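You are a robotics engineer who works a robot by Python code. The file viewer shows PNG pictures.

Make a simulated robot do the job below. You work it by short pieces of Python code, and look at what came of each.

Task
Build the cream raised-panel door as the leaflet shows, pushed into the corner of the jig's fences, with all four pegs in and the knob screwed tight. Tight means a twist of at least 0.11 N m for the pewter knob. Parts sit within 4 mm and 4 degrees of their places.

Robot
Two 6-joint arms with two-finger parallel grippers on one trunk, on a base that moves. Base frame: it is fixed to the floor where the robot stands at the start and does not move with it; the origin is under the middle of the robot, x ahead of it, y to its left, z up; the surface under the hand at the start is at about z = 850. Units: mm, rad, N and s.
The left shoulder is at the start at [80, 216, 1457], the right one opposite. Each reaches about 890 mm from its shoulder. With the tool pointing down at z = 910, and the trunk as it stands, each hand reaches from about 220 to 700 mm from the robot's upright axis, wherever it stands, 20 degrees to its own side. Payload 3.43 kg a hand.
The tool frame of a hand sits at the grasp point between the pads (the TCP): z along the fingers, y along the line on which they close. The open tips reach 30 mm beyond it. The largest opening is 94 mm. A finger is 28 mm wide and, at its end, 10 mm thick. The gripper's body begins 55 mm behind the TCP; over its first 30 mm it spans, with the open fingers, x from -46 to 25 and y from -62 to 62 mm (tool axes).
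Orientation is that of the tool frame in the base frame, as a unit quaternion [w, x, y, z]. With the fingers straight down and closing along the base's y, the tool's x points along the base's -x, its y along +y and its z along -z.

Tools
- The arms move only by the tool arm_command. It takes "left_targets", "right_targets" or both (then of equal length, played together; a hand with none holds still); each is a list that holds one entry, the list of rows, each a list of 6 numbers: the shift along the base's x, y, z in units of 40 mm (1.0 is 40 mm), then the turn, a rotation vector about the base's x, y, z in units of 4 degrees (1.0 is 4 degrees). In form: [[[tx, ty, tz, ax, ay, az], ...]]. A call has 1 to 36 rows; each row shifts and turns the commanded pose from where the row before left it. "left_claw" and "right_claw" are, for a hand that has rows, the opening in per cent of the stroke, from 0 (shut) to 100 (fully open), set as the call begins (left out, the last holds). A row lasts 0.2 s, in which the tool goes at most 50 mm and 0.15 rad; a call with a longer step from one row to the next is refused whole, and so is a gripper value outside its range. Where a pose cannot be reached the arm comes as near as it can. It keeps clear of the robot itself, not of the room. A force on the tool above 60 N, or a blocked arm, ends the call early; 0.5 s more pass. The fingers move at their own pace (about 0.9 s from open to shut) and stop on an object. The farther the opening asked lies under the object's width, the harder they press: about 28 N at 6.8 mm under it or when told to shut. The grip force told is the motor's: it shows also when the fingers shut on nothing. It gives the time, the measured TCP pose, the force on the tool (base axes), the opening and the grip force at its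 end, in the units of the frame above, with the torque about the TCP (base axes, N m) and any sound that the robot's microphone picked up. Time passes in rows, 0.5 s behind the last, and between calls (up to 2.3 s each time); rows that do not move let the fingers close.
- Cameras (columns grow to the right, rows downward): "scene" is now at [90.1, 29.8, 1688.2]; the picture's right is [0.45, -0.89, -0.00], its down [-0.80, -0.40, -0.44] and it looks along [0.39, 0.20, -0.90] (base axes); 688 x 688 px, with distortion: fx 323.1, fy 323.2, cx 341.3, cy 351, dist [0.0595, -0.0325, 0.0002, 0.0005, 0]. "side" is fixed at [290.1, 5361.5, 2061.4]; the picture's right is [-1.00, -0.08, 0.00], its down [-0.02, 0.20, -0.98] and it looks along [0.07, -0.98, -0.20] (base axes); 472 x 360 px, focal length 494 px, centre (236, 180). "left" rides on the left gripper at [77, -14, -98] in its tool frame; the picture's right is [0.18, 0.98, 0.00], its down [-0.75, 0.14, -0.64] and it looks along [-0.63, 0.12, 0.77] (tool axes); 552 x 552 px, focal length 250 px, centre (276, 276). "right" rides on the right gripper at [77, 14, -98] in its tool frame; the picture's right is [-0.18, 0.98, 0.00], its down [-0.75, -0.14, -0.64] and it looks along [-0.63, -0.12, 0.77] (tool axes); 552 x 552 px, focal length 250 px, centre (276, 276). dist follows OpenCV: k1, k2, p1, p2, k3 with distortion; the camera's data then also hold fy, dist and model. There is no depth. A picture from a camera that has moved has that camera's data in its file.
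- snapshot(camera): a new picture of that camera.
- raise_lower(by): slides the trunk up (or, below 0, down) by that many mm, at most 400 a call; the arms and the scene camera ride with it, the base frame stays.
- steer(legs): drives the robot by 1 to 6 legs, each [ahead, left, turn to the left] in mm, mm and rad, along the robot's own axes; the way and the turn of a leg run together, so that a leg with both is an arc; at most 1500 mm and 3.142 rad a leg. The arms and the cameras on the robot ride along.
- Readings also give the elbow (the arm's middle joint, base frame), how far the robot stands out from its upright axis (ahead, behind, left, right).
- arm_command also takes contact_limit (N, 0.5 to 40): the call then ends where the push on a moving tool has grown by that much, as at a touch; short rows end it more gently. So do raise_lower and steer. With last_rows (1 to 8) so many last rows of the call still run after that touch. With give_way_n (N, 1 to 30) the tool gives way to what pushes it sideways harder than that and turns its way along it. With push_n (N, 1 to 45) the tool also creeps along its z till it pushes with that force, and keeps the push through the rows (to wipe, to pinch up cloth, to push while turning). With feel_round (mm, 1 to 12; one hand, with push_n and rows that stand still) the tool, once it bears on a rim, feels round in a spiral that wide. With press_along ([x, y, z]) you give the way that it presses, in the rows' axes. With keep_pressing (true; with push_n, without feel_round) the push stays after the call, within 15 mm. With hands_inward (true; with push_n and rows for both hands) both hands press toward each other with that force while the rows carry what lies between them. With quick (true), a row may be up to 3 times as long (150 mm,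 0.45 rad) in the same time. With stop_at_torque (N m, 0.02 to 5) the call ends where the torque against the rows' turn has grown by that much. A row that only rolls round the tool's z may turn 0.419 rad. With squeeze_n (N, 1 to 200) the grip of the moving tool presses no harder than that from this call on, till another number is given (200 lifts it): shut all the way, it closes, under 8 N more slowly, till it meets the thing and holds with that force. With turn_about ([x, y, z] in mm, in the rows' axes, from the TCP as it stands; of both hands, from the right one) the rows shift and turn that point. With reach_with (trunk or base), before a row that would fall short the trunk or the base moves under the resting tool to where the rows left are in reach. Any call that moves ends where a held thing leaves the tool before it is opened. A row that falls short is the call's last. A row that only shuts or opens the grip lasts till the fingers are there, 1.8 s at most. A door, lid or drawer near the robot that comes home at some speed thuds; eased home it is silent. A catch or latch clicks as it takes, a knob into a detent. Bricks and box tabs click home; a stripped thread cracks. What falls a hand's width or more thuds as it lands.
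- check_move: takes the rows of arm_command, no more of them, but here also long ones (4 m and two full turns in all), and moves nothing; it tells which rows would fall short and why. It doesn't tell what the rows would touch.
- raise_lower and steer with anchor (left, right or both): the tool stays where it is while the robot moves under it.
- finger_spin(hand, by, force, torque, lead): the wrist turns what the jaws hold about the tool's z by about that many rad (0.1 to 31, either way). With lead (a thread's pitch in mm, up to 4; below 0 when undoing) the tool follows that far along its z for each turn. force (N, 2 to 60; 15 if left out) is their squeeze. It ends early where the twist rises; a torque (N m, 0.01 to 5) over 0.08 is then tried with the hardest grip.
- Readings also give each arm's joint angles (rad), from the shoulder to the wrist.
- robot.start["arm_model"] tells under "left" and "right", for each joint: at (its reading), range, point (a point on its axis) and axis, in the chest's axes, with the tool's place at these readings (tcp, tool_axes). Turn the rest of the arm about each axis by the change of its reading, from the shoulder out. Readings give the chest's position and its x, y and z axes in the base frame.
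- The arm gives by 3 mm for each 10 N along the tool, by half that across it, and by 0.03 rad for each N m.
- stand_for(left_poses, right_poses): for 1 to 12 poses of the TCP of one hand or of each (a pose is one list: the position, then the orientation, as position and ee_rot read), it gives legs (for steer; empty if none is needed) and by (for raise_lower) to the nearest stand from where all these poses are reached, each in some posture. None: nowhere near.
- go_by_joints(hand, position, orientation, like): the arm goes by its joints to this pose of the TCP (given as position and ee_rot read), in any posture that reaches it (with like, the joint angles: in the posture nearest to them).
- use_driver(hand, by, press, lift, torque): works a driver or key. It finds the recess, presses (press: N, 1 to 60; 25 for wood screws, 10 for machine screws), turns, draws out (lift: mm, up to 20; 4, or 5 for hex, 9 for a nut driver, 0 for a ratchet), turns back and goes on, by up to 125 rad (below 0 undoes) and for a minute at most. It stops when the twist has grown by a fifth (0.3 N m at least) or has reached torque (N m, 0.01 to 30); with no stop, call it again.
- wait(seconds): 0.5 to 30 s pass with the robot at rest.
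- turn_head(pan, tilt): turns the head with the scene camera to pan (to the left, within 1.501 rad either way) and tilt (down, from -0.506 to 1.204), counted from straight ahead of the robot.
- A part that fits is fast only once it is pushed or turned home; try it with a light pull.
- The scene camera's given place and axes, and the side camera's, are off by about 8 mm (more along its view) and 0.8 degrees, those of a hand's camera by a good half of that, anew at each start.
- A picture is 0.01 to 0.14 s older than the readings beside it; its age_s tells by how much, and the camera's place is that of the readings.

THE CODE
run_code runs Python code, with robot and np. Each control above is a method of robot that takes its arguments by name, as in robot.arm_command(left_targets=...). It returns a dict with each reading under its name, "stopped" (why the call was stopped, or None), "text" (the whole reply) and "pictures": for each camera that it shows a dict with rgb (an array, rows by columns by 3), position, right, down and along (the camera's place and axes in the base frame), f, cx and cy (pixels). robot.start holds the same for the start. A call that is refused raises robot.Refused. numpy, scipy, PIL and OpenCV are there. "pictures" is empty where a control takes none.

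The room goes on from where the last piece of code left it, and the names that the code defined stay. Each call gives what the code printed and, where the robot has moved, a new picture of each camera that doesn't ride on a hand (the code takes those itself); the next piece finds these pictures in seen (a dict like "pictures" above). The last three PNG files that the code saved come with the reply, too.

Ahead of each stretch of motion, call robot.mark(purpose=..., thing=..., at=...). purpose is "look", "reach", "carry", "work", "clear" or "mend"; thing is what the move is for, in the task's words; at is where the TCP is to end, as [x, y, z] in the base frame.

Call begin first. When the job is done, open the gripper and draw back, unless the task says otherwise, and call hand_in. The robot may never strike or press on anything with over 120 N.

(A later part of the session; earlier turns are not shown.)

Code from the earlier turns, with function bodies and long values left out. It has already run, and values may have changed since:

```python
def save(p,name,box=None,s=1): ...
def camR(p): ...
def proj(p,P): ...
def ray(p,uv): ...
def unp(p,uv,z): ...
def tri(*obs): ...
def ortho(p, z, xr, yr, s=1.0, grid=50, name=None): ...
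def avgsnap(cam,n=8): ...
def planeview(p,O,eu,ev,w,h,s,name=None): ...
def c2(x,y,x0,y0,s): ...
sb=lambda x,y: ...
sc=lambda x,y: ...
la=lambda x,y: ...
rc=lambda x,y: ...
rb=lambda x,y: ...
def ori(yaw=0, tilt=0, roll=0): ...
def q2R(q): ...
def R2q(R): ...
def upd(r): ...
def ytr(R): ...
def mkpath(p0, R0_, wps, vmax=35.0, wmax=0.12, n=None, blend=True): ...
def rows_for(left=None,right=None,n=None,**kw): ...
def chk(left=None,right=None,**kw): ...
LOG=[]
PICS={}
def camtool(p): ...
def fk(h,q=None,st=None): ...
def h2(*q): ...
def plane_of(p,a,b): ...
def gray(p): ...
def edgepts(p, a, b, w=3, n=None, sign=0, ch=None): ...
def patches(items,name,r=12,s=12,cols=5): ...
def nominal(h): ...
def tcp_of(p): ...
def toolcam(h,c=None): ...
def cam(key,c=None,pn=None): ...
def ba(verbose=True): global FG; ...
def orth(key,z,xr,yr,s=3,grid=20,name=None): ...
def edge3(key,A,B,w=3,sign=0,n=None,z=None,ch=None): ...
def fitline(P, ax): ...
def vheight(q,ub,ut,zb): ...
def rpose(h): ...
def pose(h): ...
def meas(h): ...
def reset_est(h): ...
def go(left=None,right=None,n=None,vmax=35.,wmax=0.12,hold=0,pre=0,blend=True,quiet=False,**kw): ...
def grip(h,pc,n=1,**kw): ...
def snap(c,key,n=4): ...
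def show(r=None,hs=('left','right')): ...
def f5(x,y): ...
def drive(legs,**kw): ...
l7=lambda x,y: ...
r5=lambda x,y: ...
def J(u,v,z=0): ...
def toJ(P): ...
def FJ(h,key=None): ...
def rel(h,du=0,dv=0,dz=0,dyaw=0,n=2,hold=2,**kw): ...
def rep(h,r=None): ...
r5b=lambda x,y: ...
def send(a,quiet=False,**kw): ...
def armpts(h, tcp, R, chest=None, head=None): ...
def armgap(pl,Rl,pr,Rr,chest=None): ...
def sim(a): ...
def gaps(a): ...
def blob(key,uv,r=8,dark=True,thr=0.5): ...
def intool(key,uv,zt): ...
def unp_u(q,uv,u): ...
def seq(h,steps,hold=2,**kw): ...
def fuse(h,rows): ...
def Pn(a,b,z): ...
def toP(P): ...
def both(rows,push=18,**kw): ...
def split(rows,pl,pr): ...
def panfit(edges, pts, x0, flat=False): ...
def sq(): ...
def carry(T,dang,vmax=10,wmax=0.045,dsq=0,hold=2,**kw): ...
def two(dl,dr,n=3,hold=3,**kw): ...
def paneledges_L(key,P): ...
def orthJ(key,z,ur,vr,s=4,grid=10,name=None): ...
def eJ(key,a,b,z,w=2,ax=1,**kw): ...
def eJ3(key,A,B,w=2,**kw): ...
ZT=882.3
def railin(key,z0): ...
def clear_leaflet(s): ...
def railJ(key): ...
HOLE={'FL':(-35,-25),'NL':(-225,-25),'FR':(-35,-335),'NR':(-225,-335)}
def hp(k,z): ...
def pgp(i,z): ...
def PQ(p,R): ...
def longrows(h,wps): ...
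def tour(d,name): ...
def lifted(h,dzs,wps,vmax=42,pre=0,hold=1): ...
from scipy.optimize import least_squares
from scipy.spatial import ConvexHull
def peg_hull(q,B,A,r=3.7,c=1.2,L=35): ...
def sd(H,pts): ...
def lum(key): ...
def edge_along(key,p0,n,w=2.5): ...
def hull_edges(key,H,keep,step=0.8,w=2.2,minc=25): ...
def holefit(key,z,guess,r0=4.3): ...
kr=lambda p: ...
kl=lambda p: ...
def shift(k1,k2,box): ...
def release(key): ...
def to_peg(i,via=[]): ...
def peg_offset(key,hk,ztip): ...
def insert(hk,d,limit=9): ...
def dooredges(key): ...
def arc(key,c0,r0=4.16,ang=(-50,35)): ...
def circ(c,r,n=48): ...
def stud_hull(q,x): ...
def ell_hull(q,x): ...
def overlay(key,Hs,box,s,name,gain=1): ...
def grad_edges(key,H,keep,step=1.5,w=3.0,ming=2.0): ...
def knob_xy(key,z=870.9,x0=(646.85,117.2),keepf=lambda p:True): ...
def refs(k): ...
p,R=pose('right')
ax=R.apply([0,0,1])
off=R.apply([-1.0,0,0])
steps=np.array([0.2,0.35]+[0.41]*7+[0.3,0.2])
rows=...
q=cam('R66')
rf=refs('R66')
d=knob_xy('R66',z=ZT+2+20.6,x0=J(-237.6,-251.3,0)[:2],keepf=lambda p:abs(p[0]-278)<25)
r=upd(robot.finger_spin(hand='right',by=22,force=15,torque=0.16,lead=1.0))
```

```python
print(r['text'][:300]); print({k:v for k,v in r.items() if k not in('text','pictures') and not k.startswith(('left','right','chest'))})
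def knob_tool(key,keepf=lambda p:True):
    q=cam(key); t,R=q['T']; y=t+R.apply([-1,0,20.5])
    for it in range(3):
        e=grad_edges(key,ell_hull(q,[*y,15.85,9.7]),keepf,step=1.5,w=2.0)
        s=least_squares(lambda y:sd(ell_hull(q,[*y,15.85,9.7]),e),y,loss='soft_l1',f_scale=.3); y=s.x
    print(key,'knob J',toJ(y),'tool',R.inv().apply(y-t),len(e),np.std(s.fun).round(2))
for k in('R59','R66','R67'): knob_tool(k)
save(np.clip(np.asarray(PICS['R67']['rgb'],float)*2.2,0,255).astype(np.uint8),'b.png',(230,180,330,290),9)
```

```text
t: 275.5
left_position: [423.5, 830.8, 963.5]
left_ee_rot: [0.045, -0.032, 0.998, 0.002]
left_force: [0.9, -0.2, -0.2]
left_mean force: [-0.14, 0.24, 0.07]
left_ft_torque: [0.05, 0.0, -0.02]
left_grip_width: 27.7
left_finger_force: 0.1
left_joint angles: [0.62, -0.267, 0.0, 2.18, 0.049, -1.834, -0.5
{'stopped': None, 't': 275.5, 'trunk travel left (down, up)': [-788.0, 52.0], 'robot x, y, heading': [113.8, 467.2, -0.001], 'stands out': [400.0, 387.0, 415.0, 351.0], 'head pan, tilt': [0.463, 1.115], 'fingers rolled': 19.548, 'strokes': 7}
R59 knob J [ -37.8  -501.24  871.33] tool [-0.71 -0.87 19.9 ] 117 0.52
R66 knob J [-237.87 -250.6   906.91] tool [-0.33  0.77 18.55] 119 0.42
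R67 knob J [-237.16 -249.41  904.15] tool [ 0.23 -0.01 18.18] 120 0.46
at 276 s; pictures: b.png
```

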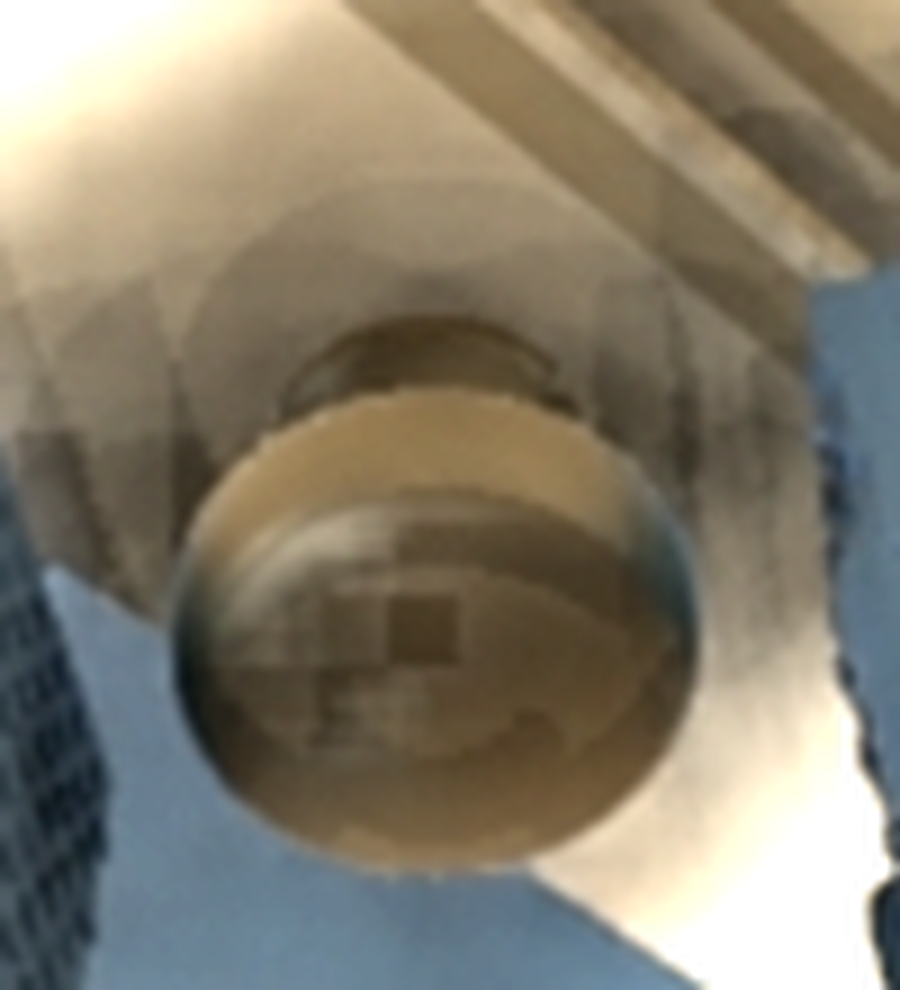

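```python
r=upd(robot.finger_spin(hand='right',by=12,force=15,torque=0.16,lead=0.8)); LOG.append(r['text']); reset_est('right')
print(r['text'][r['text'].find('right_position'):]); rep('right',r)
snap('right','R68'); save(PICS['R68'],'a.png',None,2); knob_tool('R68')
save(np.clip(np.asarray(PICS['R68']['rgb'],float)*2.2,0,255).astype(np.uint8),'b.png',(230,180,330,290),9)
```

```text
right_position: [434.8, 356.9, 922.3]
right_ee_rot: [-0.004, -0.132, 0.991, -0.003]
right_force: [0.1, 0.3, -0.5]
right_mean force: [0.08, 0.15, -0.09]
right_ft_torque: [0.01, -0.02, -0.02]
right_grip_width: 48.0
right_finger_force: 0.1
right_joint angles: [-0.422, -0.264, 0.0, 2.042, -0.003, -1.789, 0.155]
right_elbow: [143.4, 225.2, 1097.1]
trunk travel left (down, up): [-788.0, 52.0]
robot x, y, heading: [113.8, 467.2, -0.001]
stands out: [368.0, 387.0, 415.0, 351.0]
chest position: [118.4, 466.9, 1454.7]
chest axes: [[1.0, -0.0014, -0.0001], [0.0014, 1.0, 0.0], [0.0001, 0.0, 1.0]]
head pan, tilt: [0.463, 1.115]
fingers rolled: 1.518
strokes: 3
stopped: the twist at the wrist rose to the torque asked for
right stop: the twist at the wrist rose to the torque asked for J [-235.97 -249.82  921.88] meas [-235.97 -249.82  921.88] ytr [15.19 -0.54 -0.28] F [ 0.12  0.29 -0.5 ] mean [ 0.09  0.14 -0.09] T [0.01, -0.02, -0.02] w 48.0 []
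R68 knob J [-235.82 -250.1   902.88] tool [-0.27 -0.21 19.  ] 115 0.58
at 298 s; pictures: scene, side, a.png, b.png
```

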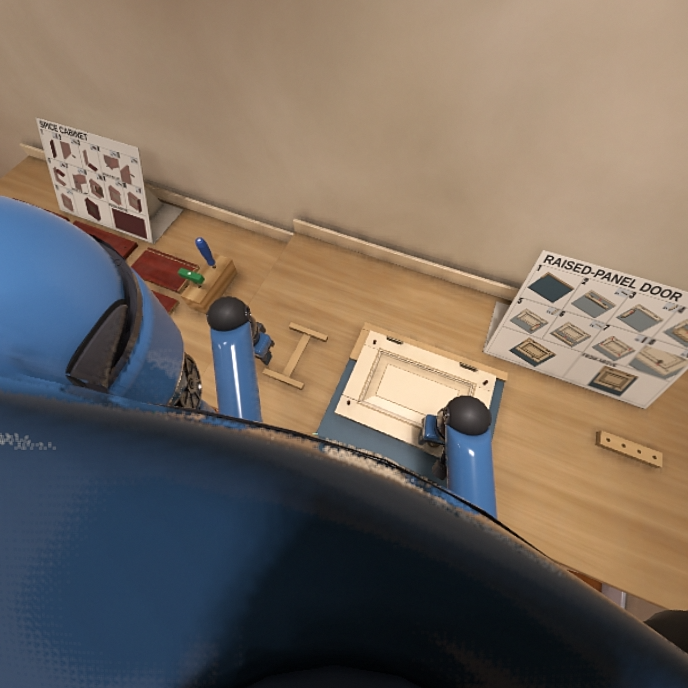

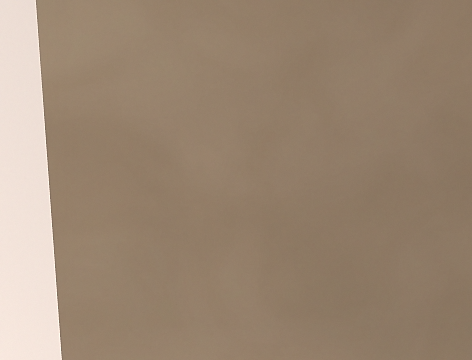

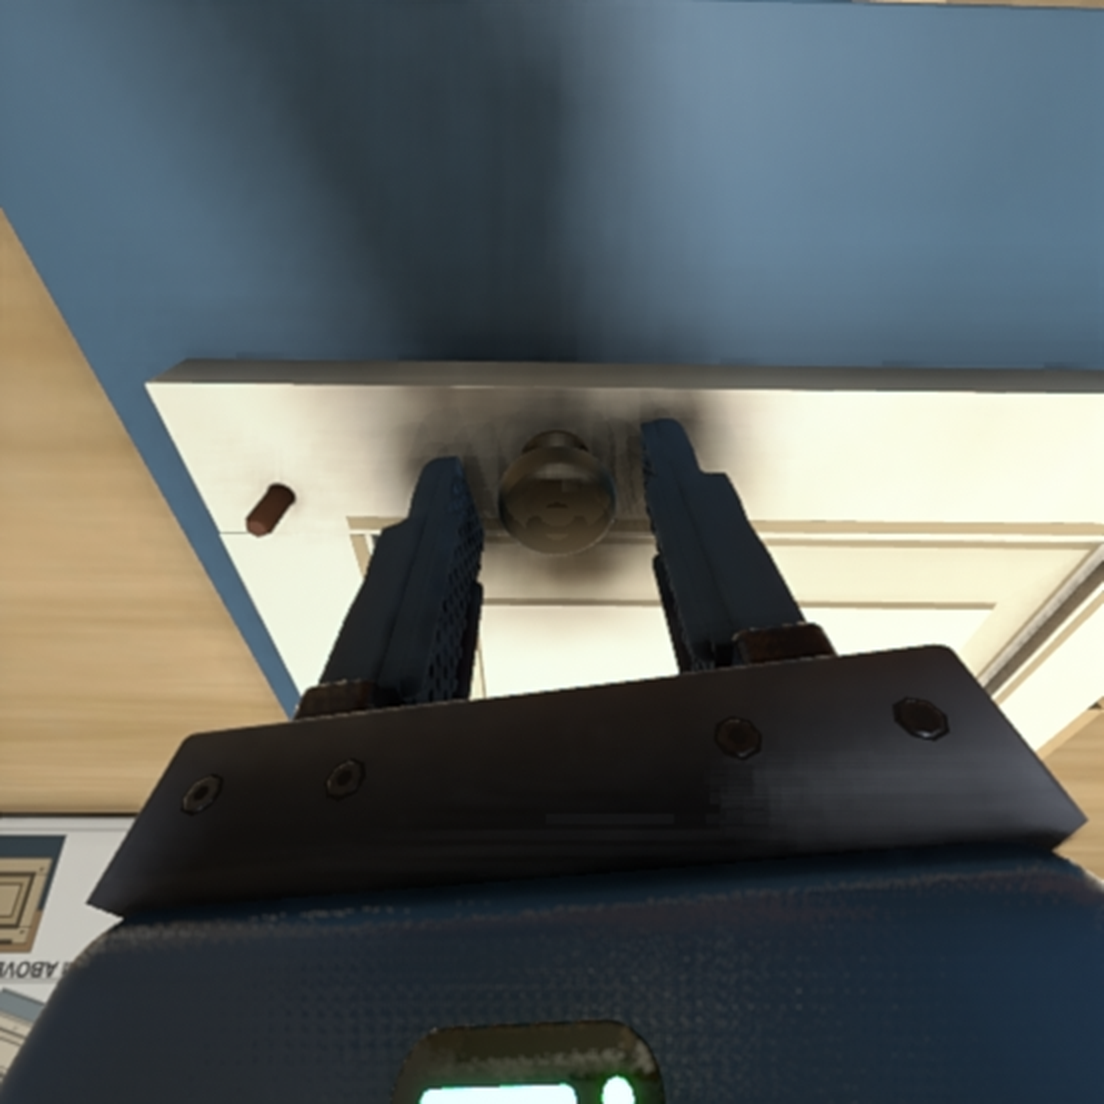

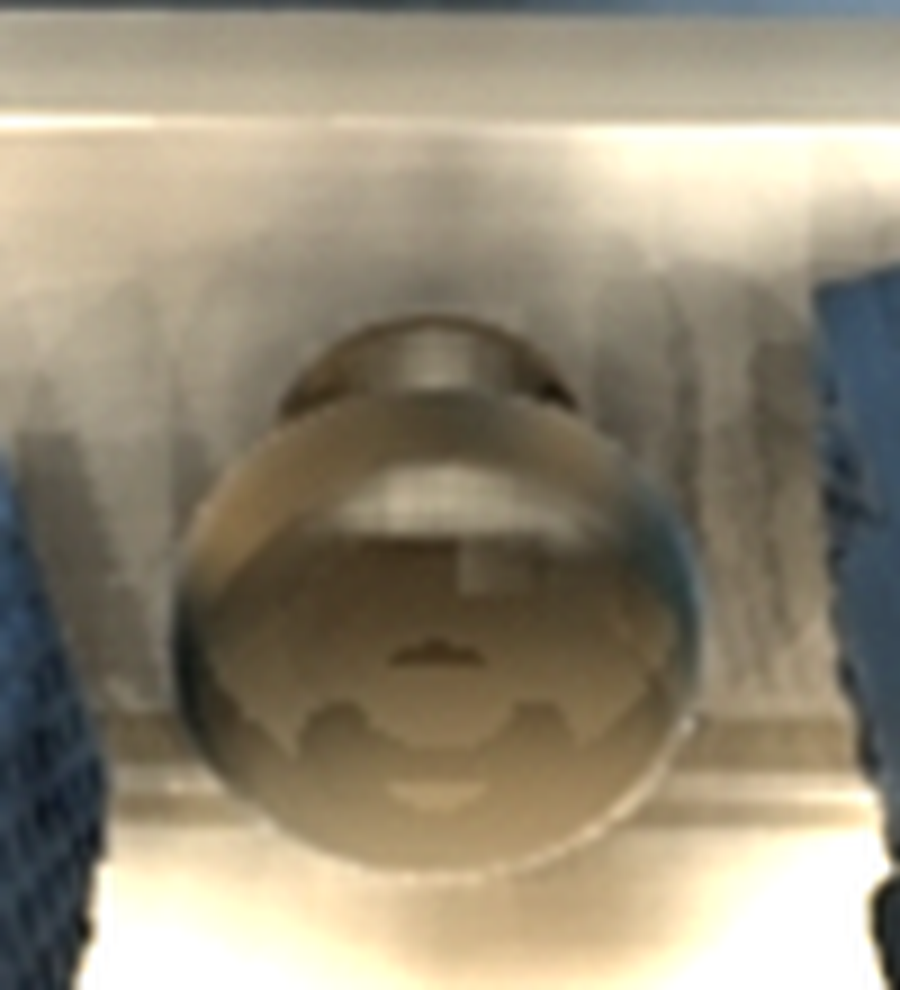

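```python
snap('left','L38',n=8); snap('scene','S16',n=8)
orthJ('S16',ZT,(-290,30),(-390,30),s=2.5,grid=20,name='o2.png')
save(PICS['L38'],'a.png',(0,200,130,350),7)
orthJ('R68',ZT,(-290,-140),(-380,-10),s=3,grid=10,name='o1.png')
k='R68'
for n,(A,B) in {'near top L':((-259.5,-130,ZT),(-259.5,-215,ZT)),'near top R':((-259.5,-290,ZT),(-259.5,-355,ZT)),'stile end':((-214,-360,ZT),(-255,-360,ZT)),'rail':((-130,-360,ZT),(-205,-360,ZT))}.items():
    print(n,eJ3(k,A,B,w=3))
```

```text
near top L {'at': np.float64(-172.7), 'val': np.float64(-259.58), 'deg': np.float64(0.3), 'rms': np.float64(0.08)}
near top R {'at': np.float64(-322.8), 'val': np.float64(-258.85), 'deg': np.float64(0.22), 'rms': np.float64(0.06)}
stile end {'at': np.float64(-235.4), 'val': np.float64(-360.6), 'deg': np.float64(0.22), 'rms': np.float64(0.02)}
rail {'at': np.float64(-170.0), 'val': np.float64(-361.07), 'deg': np.float64(0.03), 'rms': np.float64(0.02)}
at 298 s; pictures: o2.png, a.png, o1.png
```

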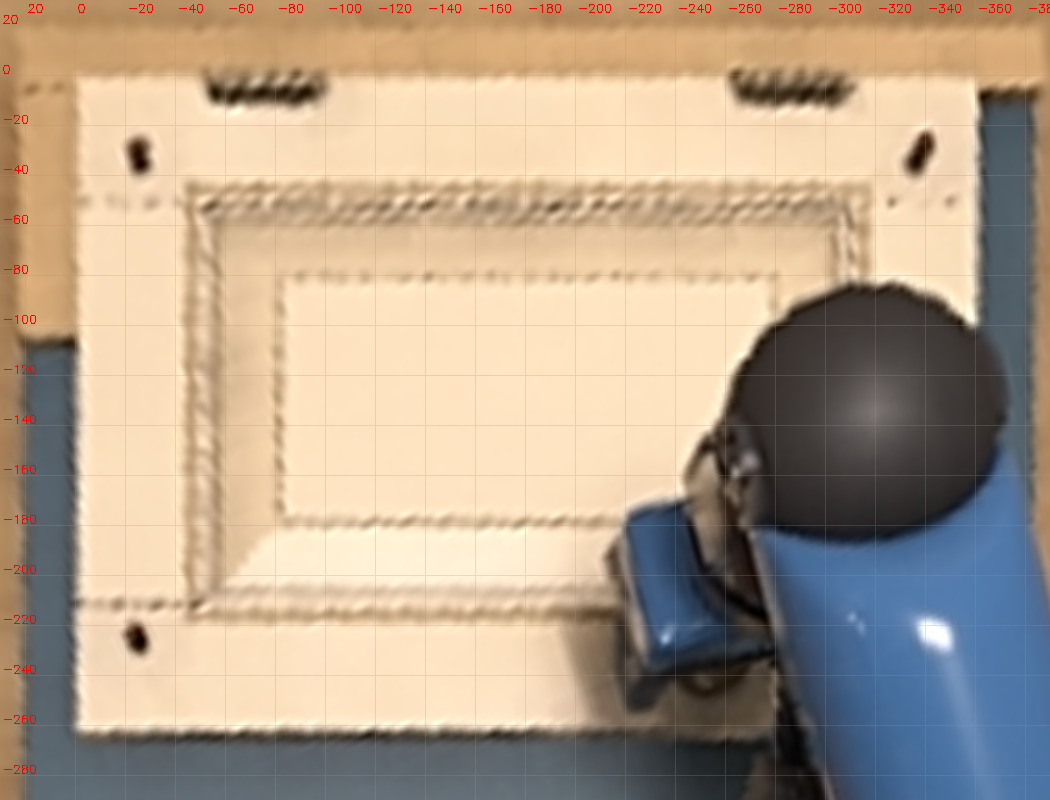

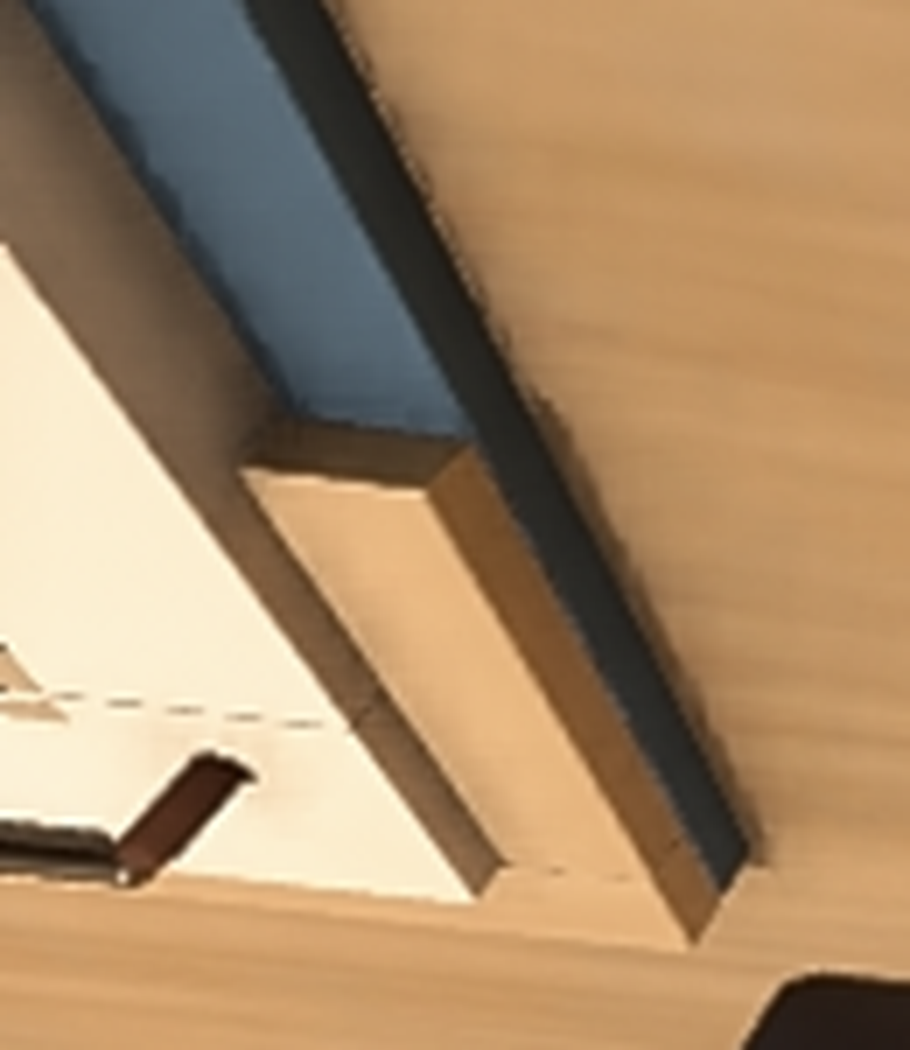

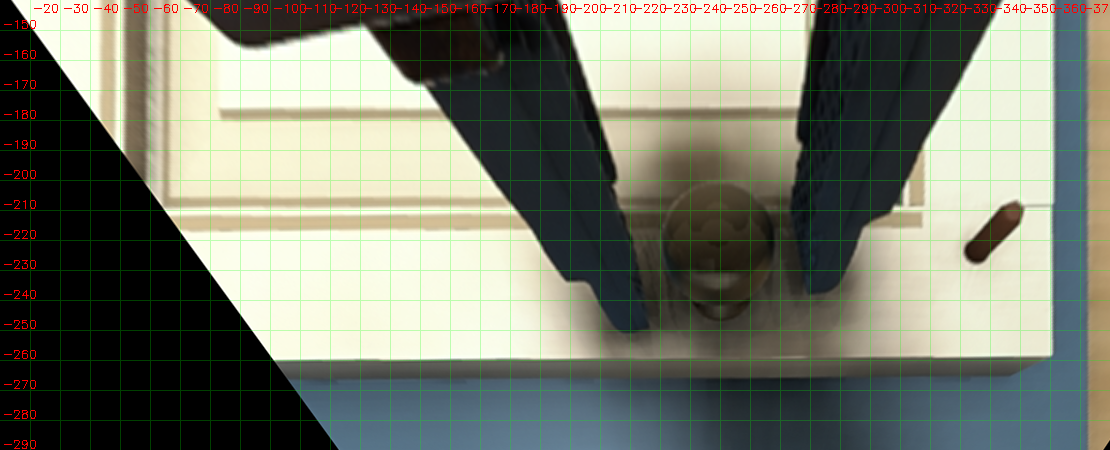

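```python
p,R=pose('right')
tgt=p+[-8,-6,66]
a=rows_for(None,[(p+[0,0,35],R),(tgt,R)],vmax=25); n=len(a['right_targets'][0]); a['left_targets']=[[[0.]*6]*n]
t=robot.check_move(**a)['text']; print(n,t)
if t.startswith('every'):
    robot.mark(purpose='clear',thing='pewter knob',at=tgt.tolist())
    r=send(a,quiet=True,right_claw=100,left_claw=100); rep('right',r); rep('left',r)
    snap('right','R69',n=8); save(PICS['R69'],'a.png',None,2)
    orthJ('R69',ZT,(-290,20),(-390,30),s=2.6,grid=20,name='o1.png')
```

```text
5 every row is in reach
right stop: None J [-245.22 -254.37  987.43] meas [-245.86 -253.68  987.1 ] ytr [15.25 -0.57 -0.3 ] F [-0.28  0.32  0.7 ] mean  T [0.0, 0.0, 0.01] w 94.2 []
left stop: None J [-218.12  223.82  963.5 ] meas [-217.95  223.83  963.62] ytr [ 3.7   5.19 -0.01] F [ 0.35 -0.82  0.5 ] mean  T [-0.01, -0.02, 0.01] w 93.7 []
at 300 s; pictures: scene, side, a.png, o1.png
```

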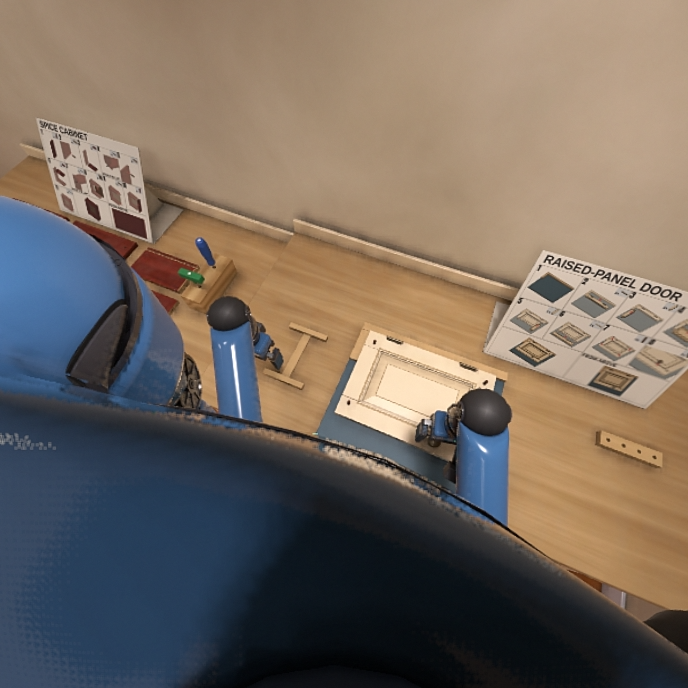

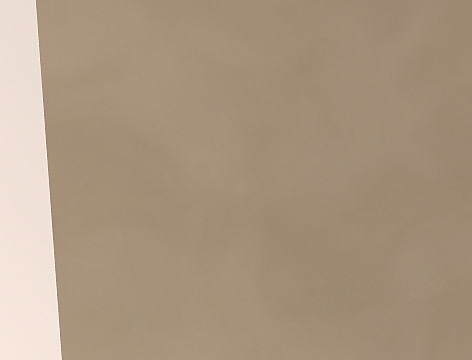

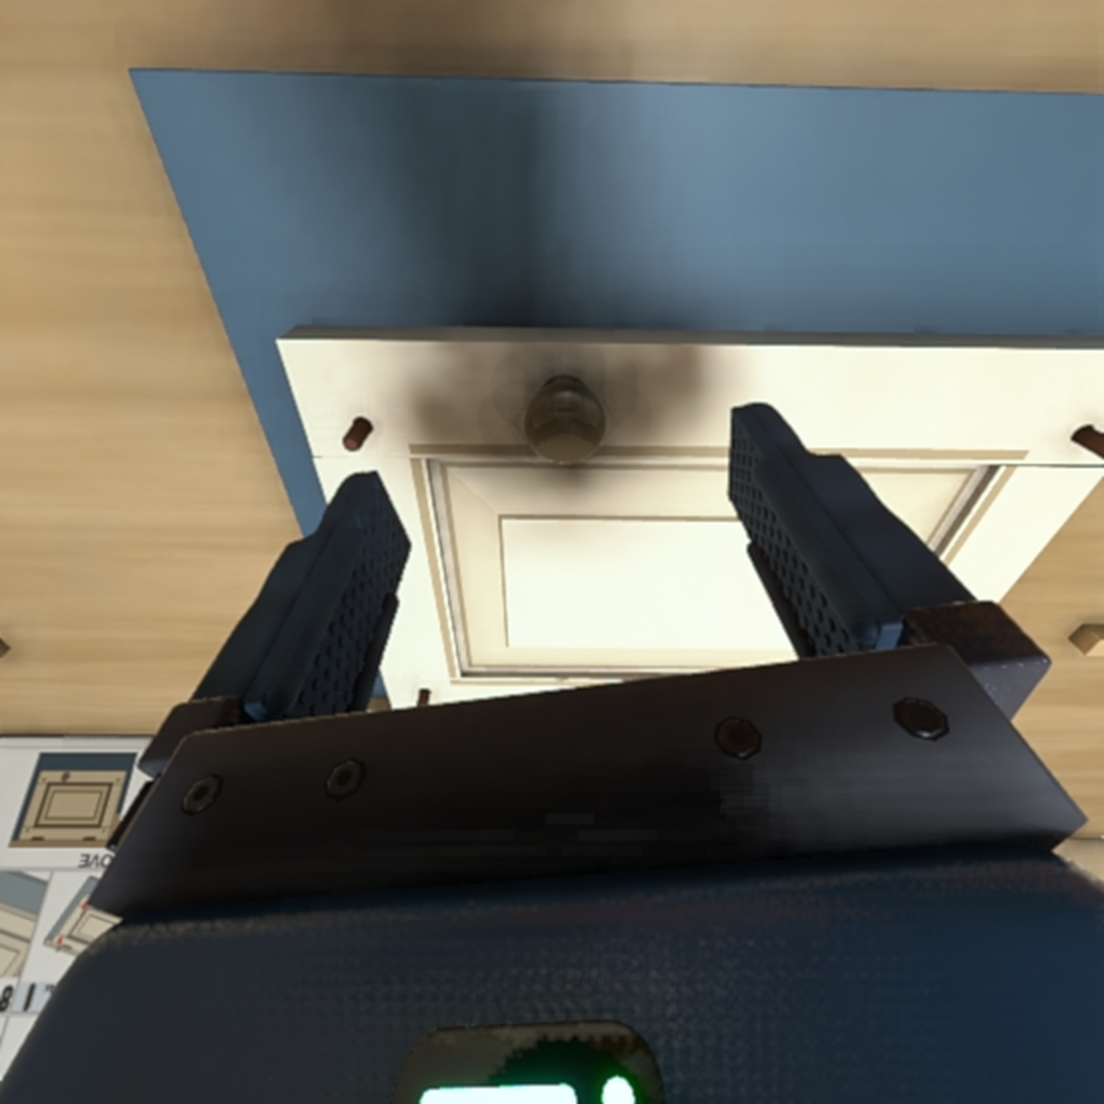

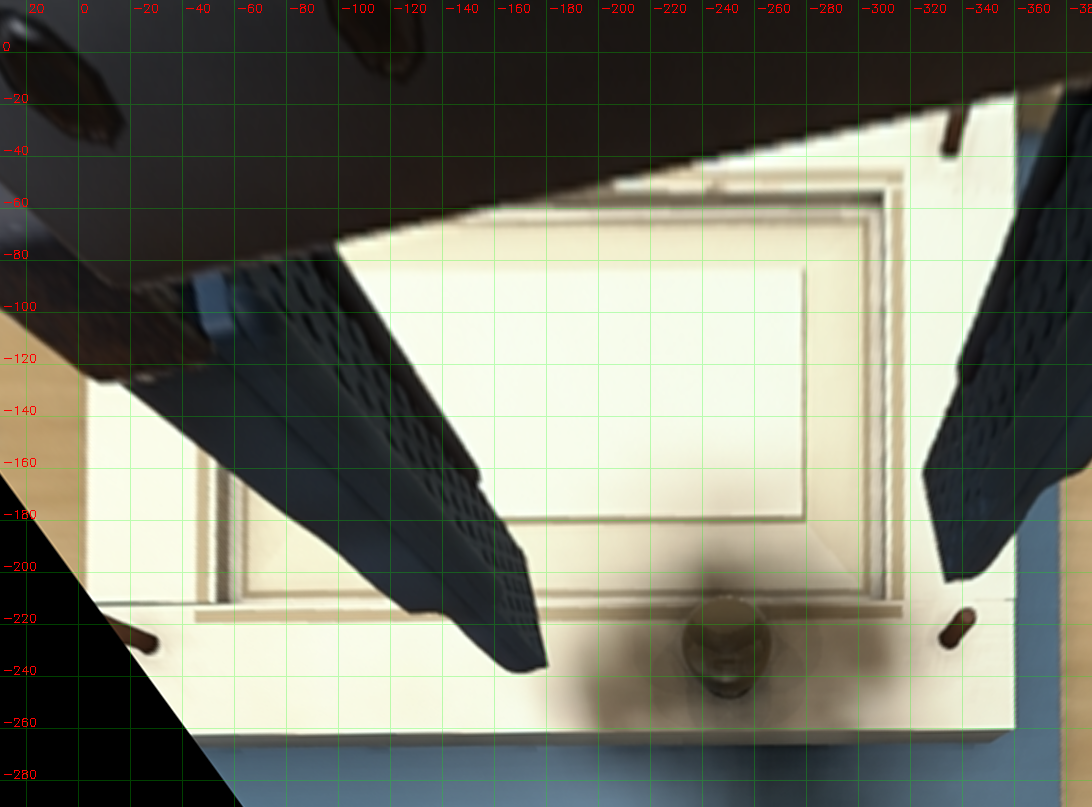

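```python
p,R=pose('right'); tgt=np.array([500,130,990.])
a=rows_for(None,[(tgt,R)],vmax=42); t=robot.check_move(**a)['text']; print(t)
if t.startswith('every'):
    robot.mark(purpose='clear',thing='door',at=tgt.tolist())
    r=send(a,quiet=True); rep('right',r)
snap('scene','S17',n=10); snap('right','R70',n=6)
orthJ('S17',ZT,(-290,30),(-390,30),s=2.5,grid=20,name='o2.png'); save(PICS['R70'],'a.png',None,2)
def peg_fit(key,hk):
    q=cam(key)
    def H(x):
        P=[circ(J(x[0],x[1],ZT),3.9),circ(J(x[0],x[1],ZT+x[2]-1.8),3.62),circ(J(x[0],x[1],ZT+x[2]),2.4)]
        return ConvexHull(proj(q,np.vstack(P)))
    x=np.array([*HOLE[hk],16.])
    for it in range(5):
        e=hull_edges(key,H(x),lambda p:2<p[0]<550,step=0.7,w=3,minc=30)
        s=least_squares(lambda x:sd(H(x),e),x,loss='soft_l1',f_scale=.3); x=s.x
    print(key,hk,x.round(1),len(e),np.std(s.fun).round(2))
for k,h in [('L36','FL'),('R46','FL'),('R46','NL'),('R56','FR'),('R68','NR'),('R69','NR')]:
    try: peg_fit(k,h)
    except Exception as e: print(k,h,e)
```

```text
every row is in reach
right stop: None J [-184.41 -479.13  988.79] meas [-184.31 -478.89  987.53] ytr [15.32 -0.53 -0.24] F [ 0.89 -0.16  0.6 ] mean  T [0.03, 0.01, -0.03] w 94.2 []
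L36 FL [-35.4 -25.7  18. ] 65 0.15
R46 FL [-34.9 -25.4  18. ] 111 0.17
R46 NL [-226.5  -27.1   18.3] 86 0.2
R56 FR [ -35.7 -336.1   18.1] 112 0.18
R68 NR [-223.8 -335.1   18.2] 111 0.21
R69 NR [-225.6 -334.8   17.7] 70 0.16
at 302 s; pictures: scene, side, o2.png, a.png
```

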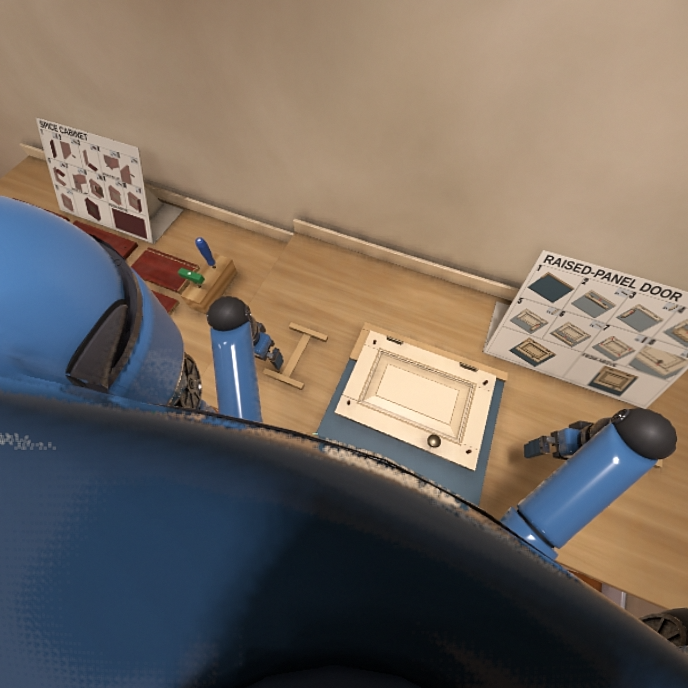

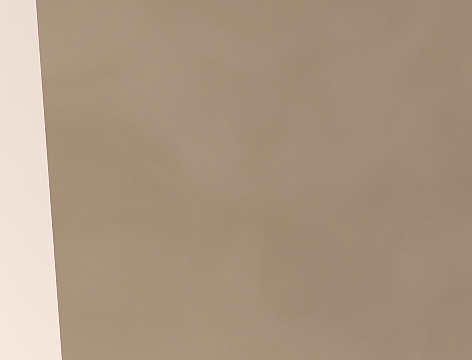

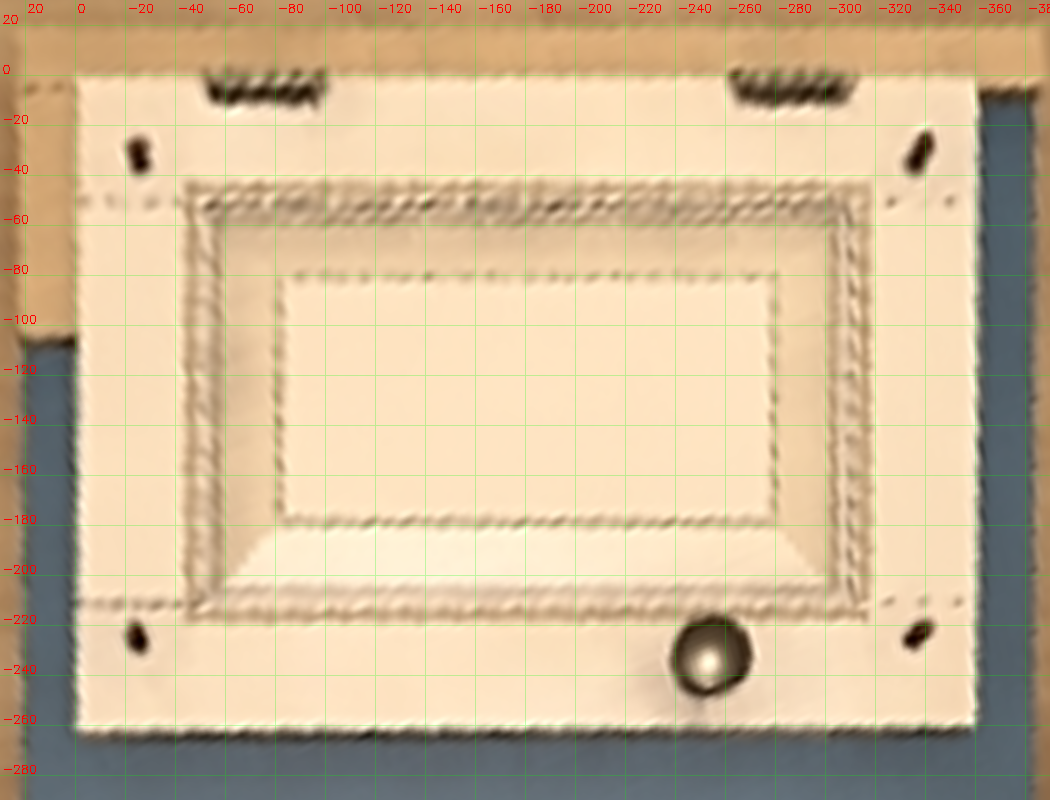

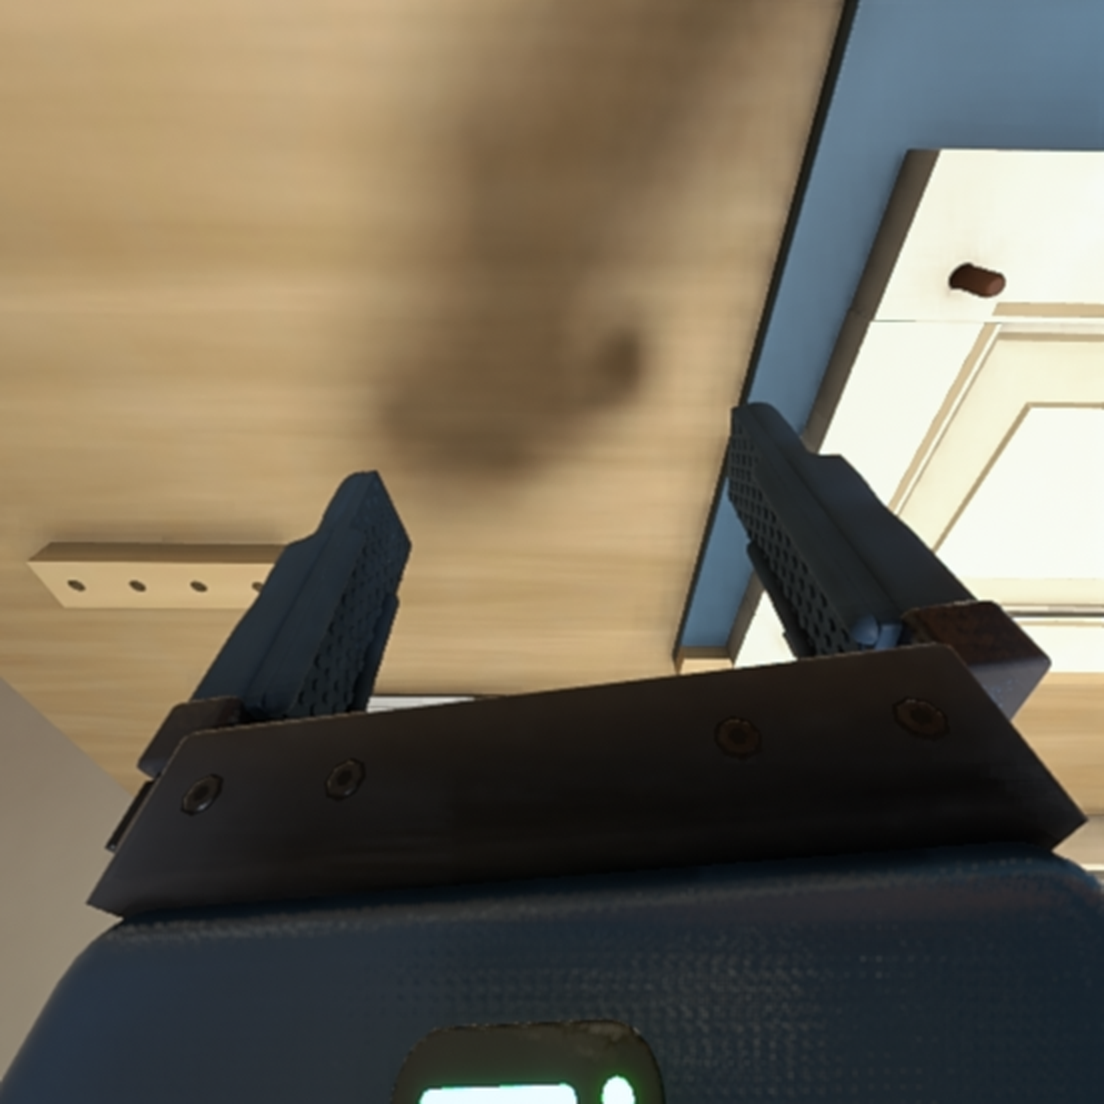

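Request:
hand_in()

```text
Handed in.
```

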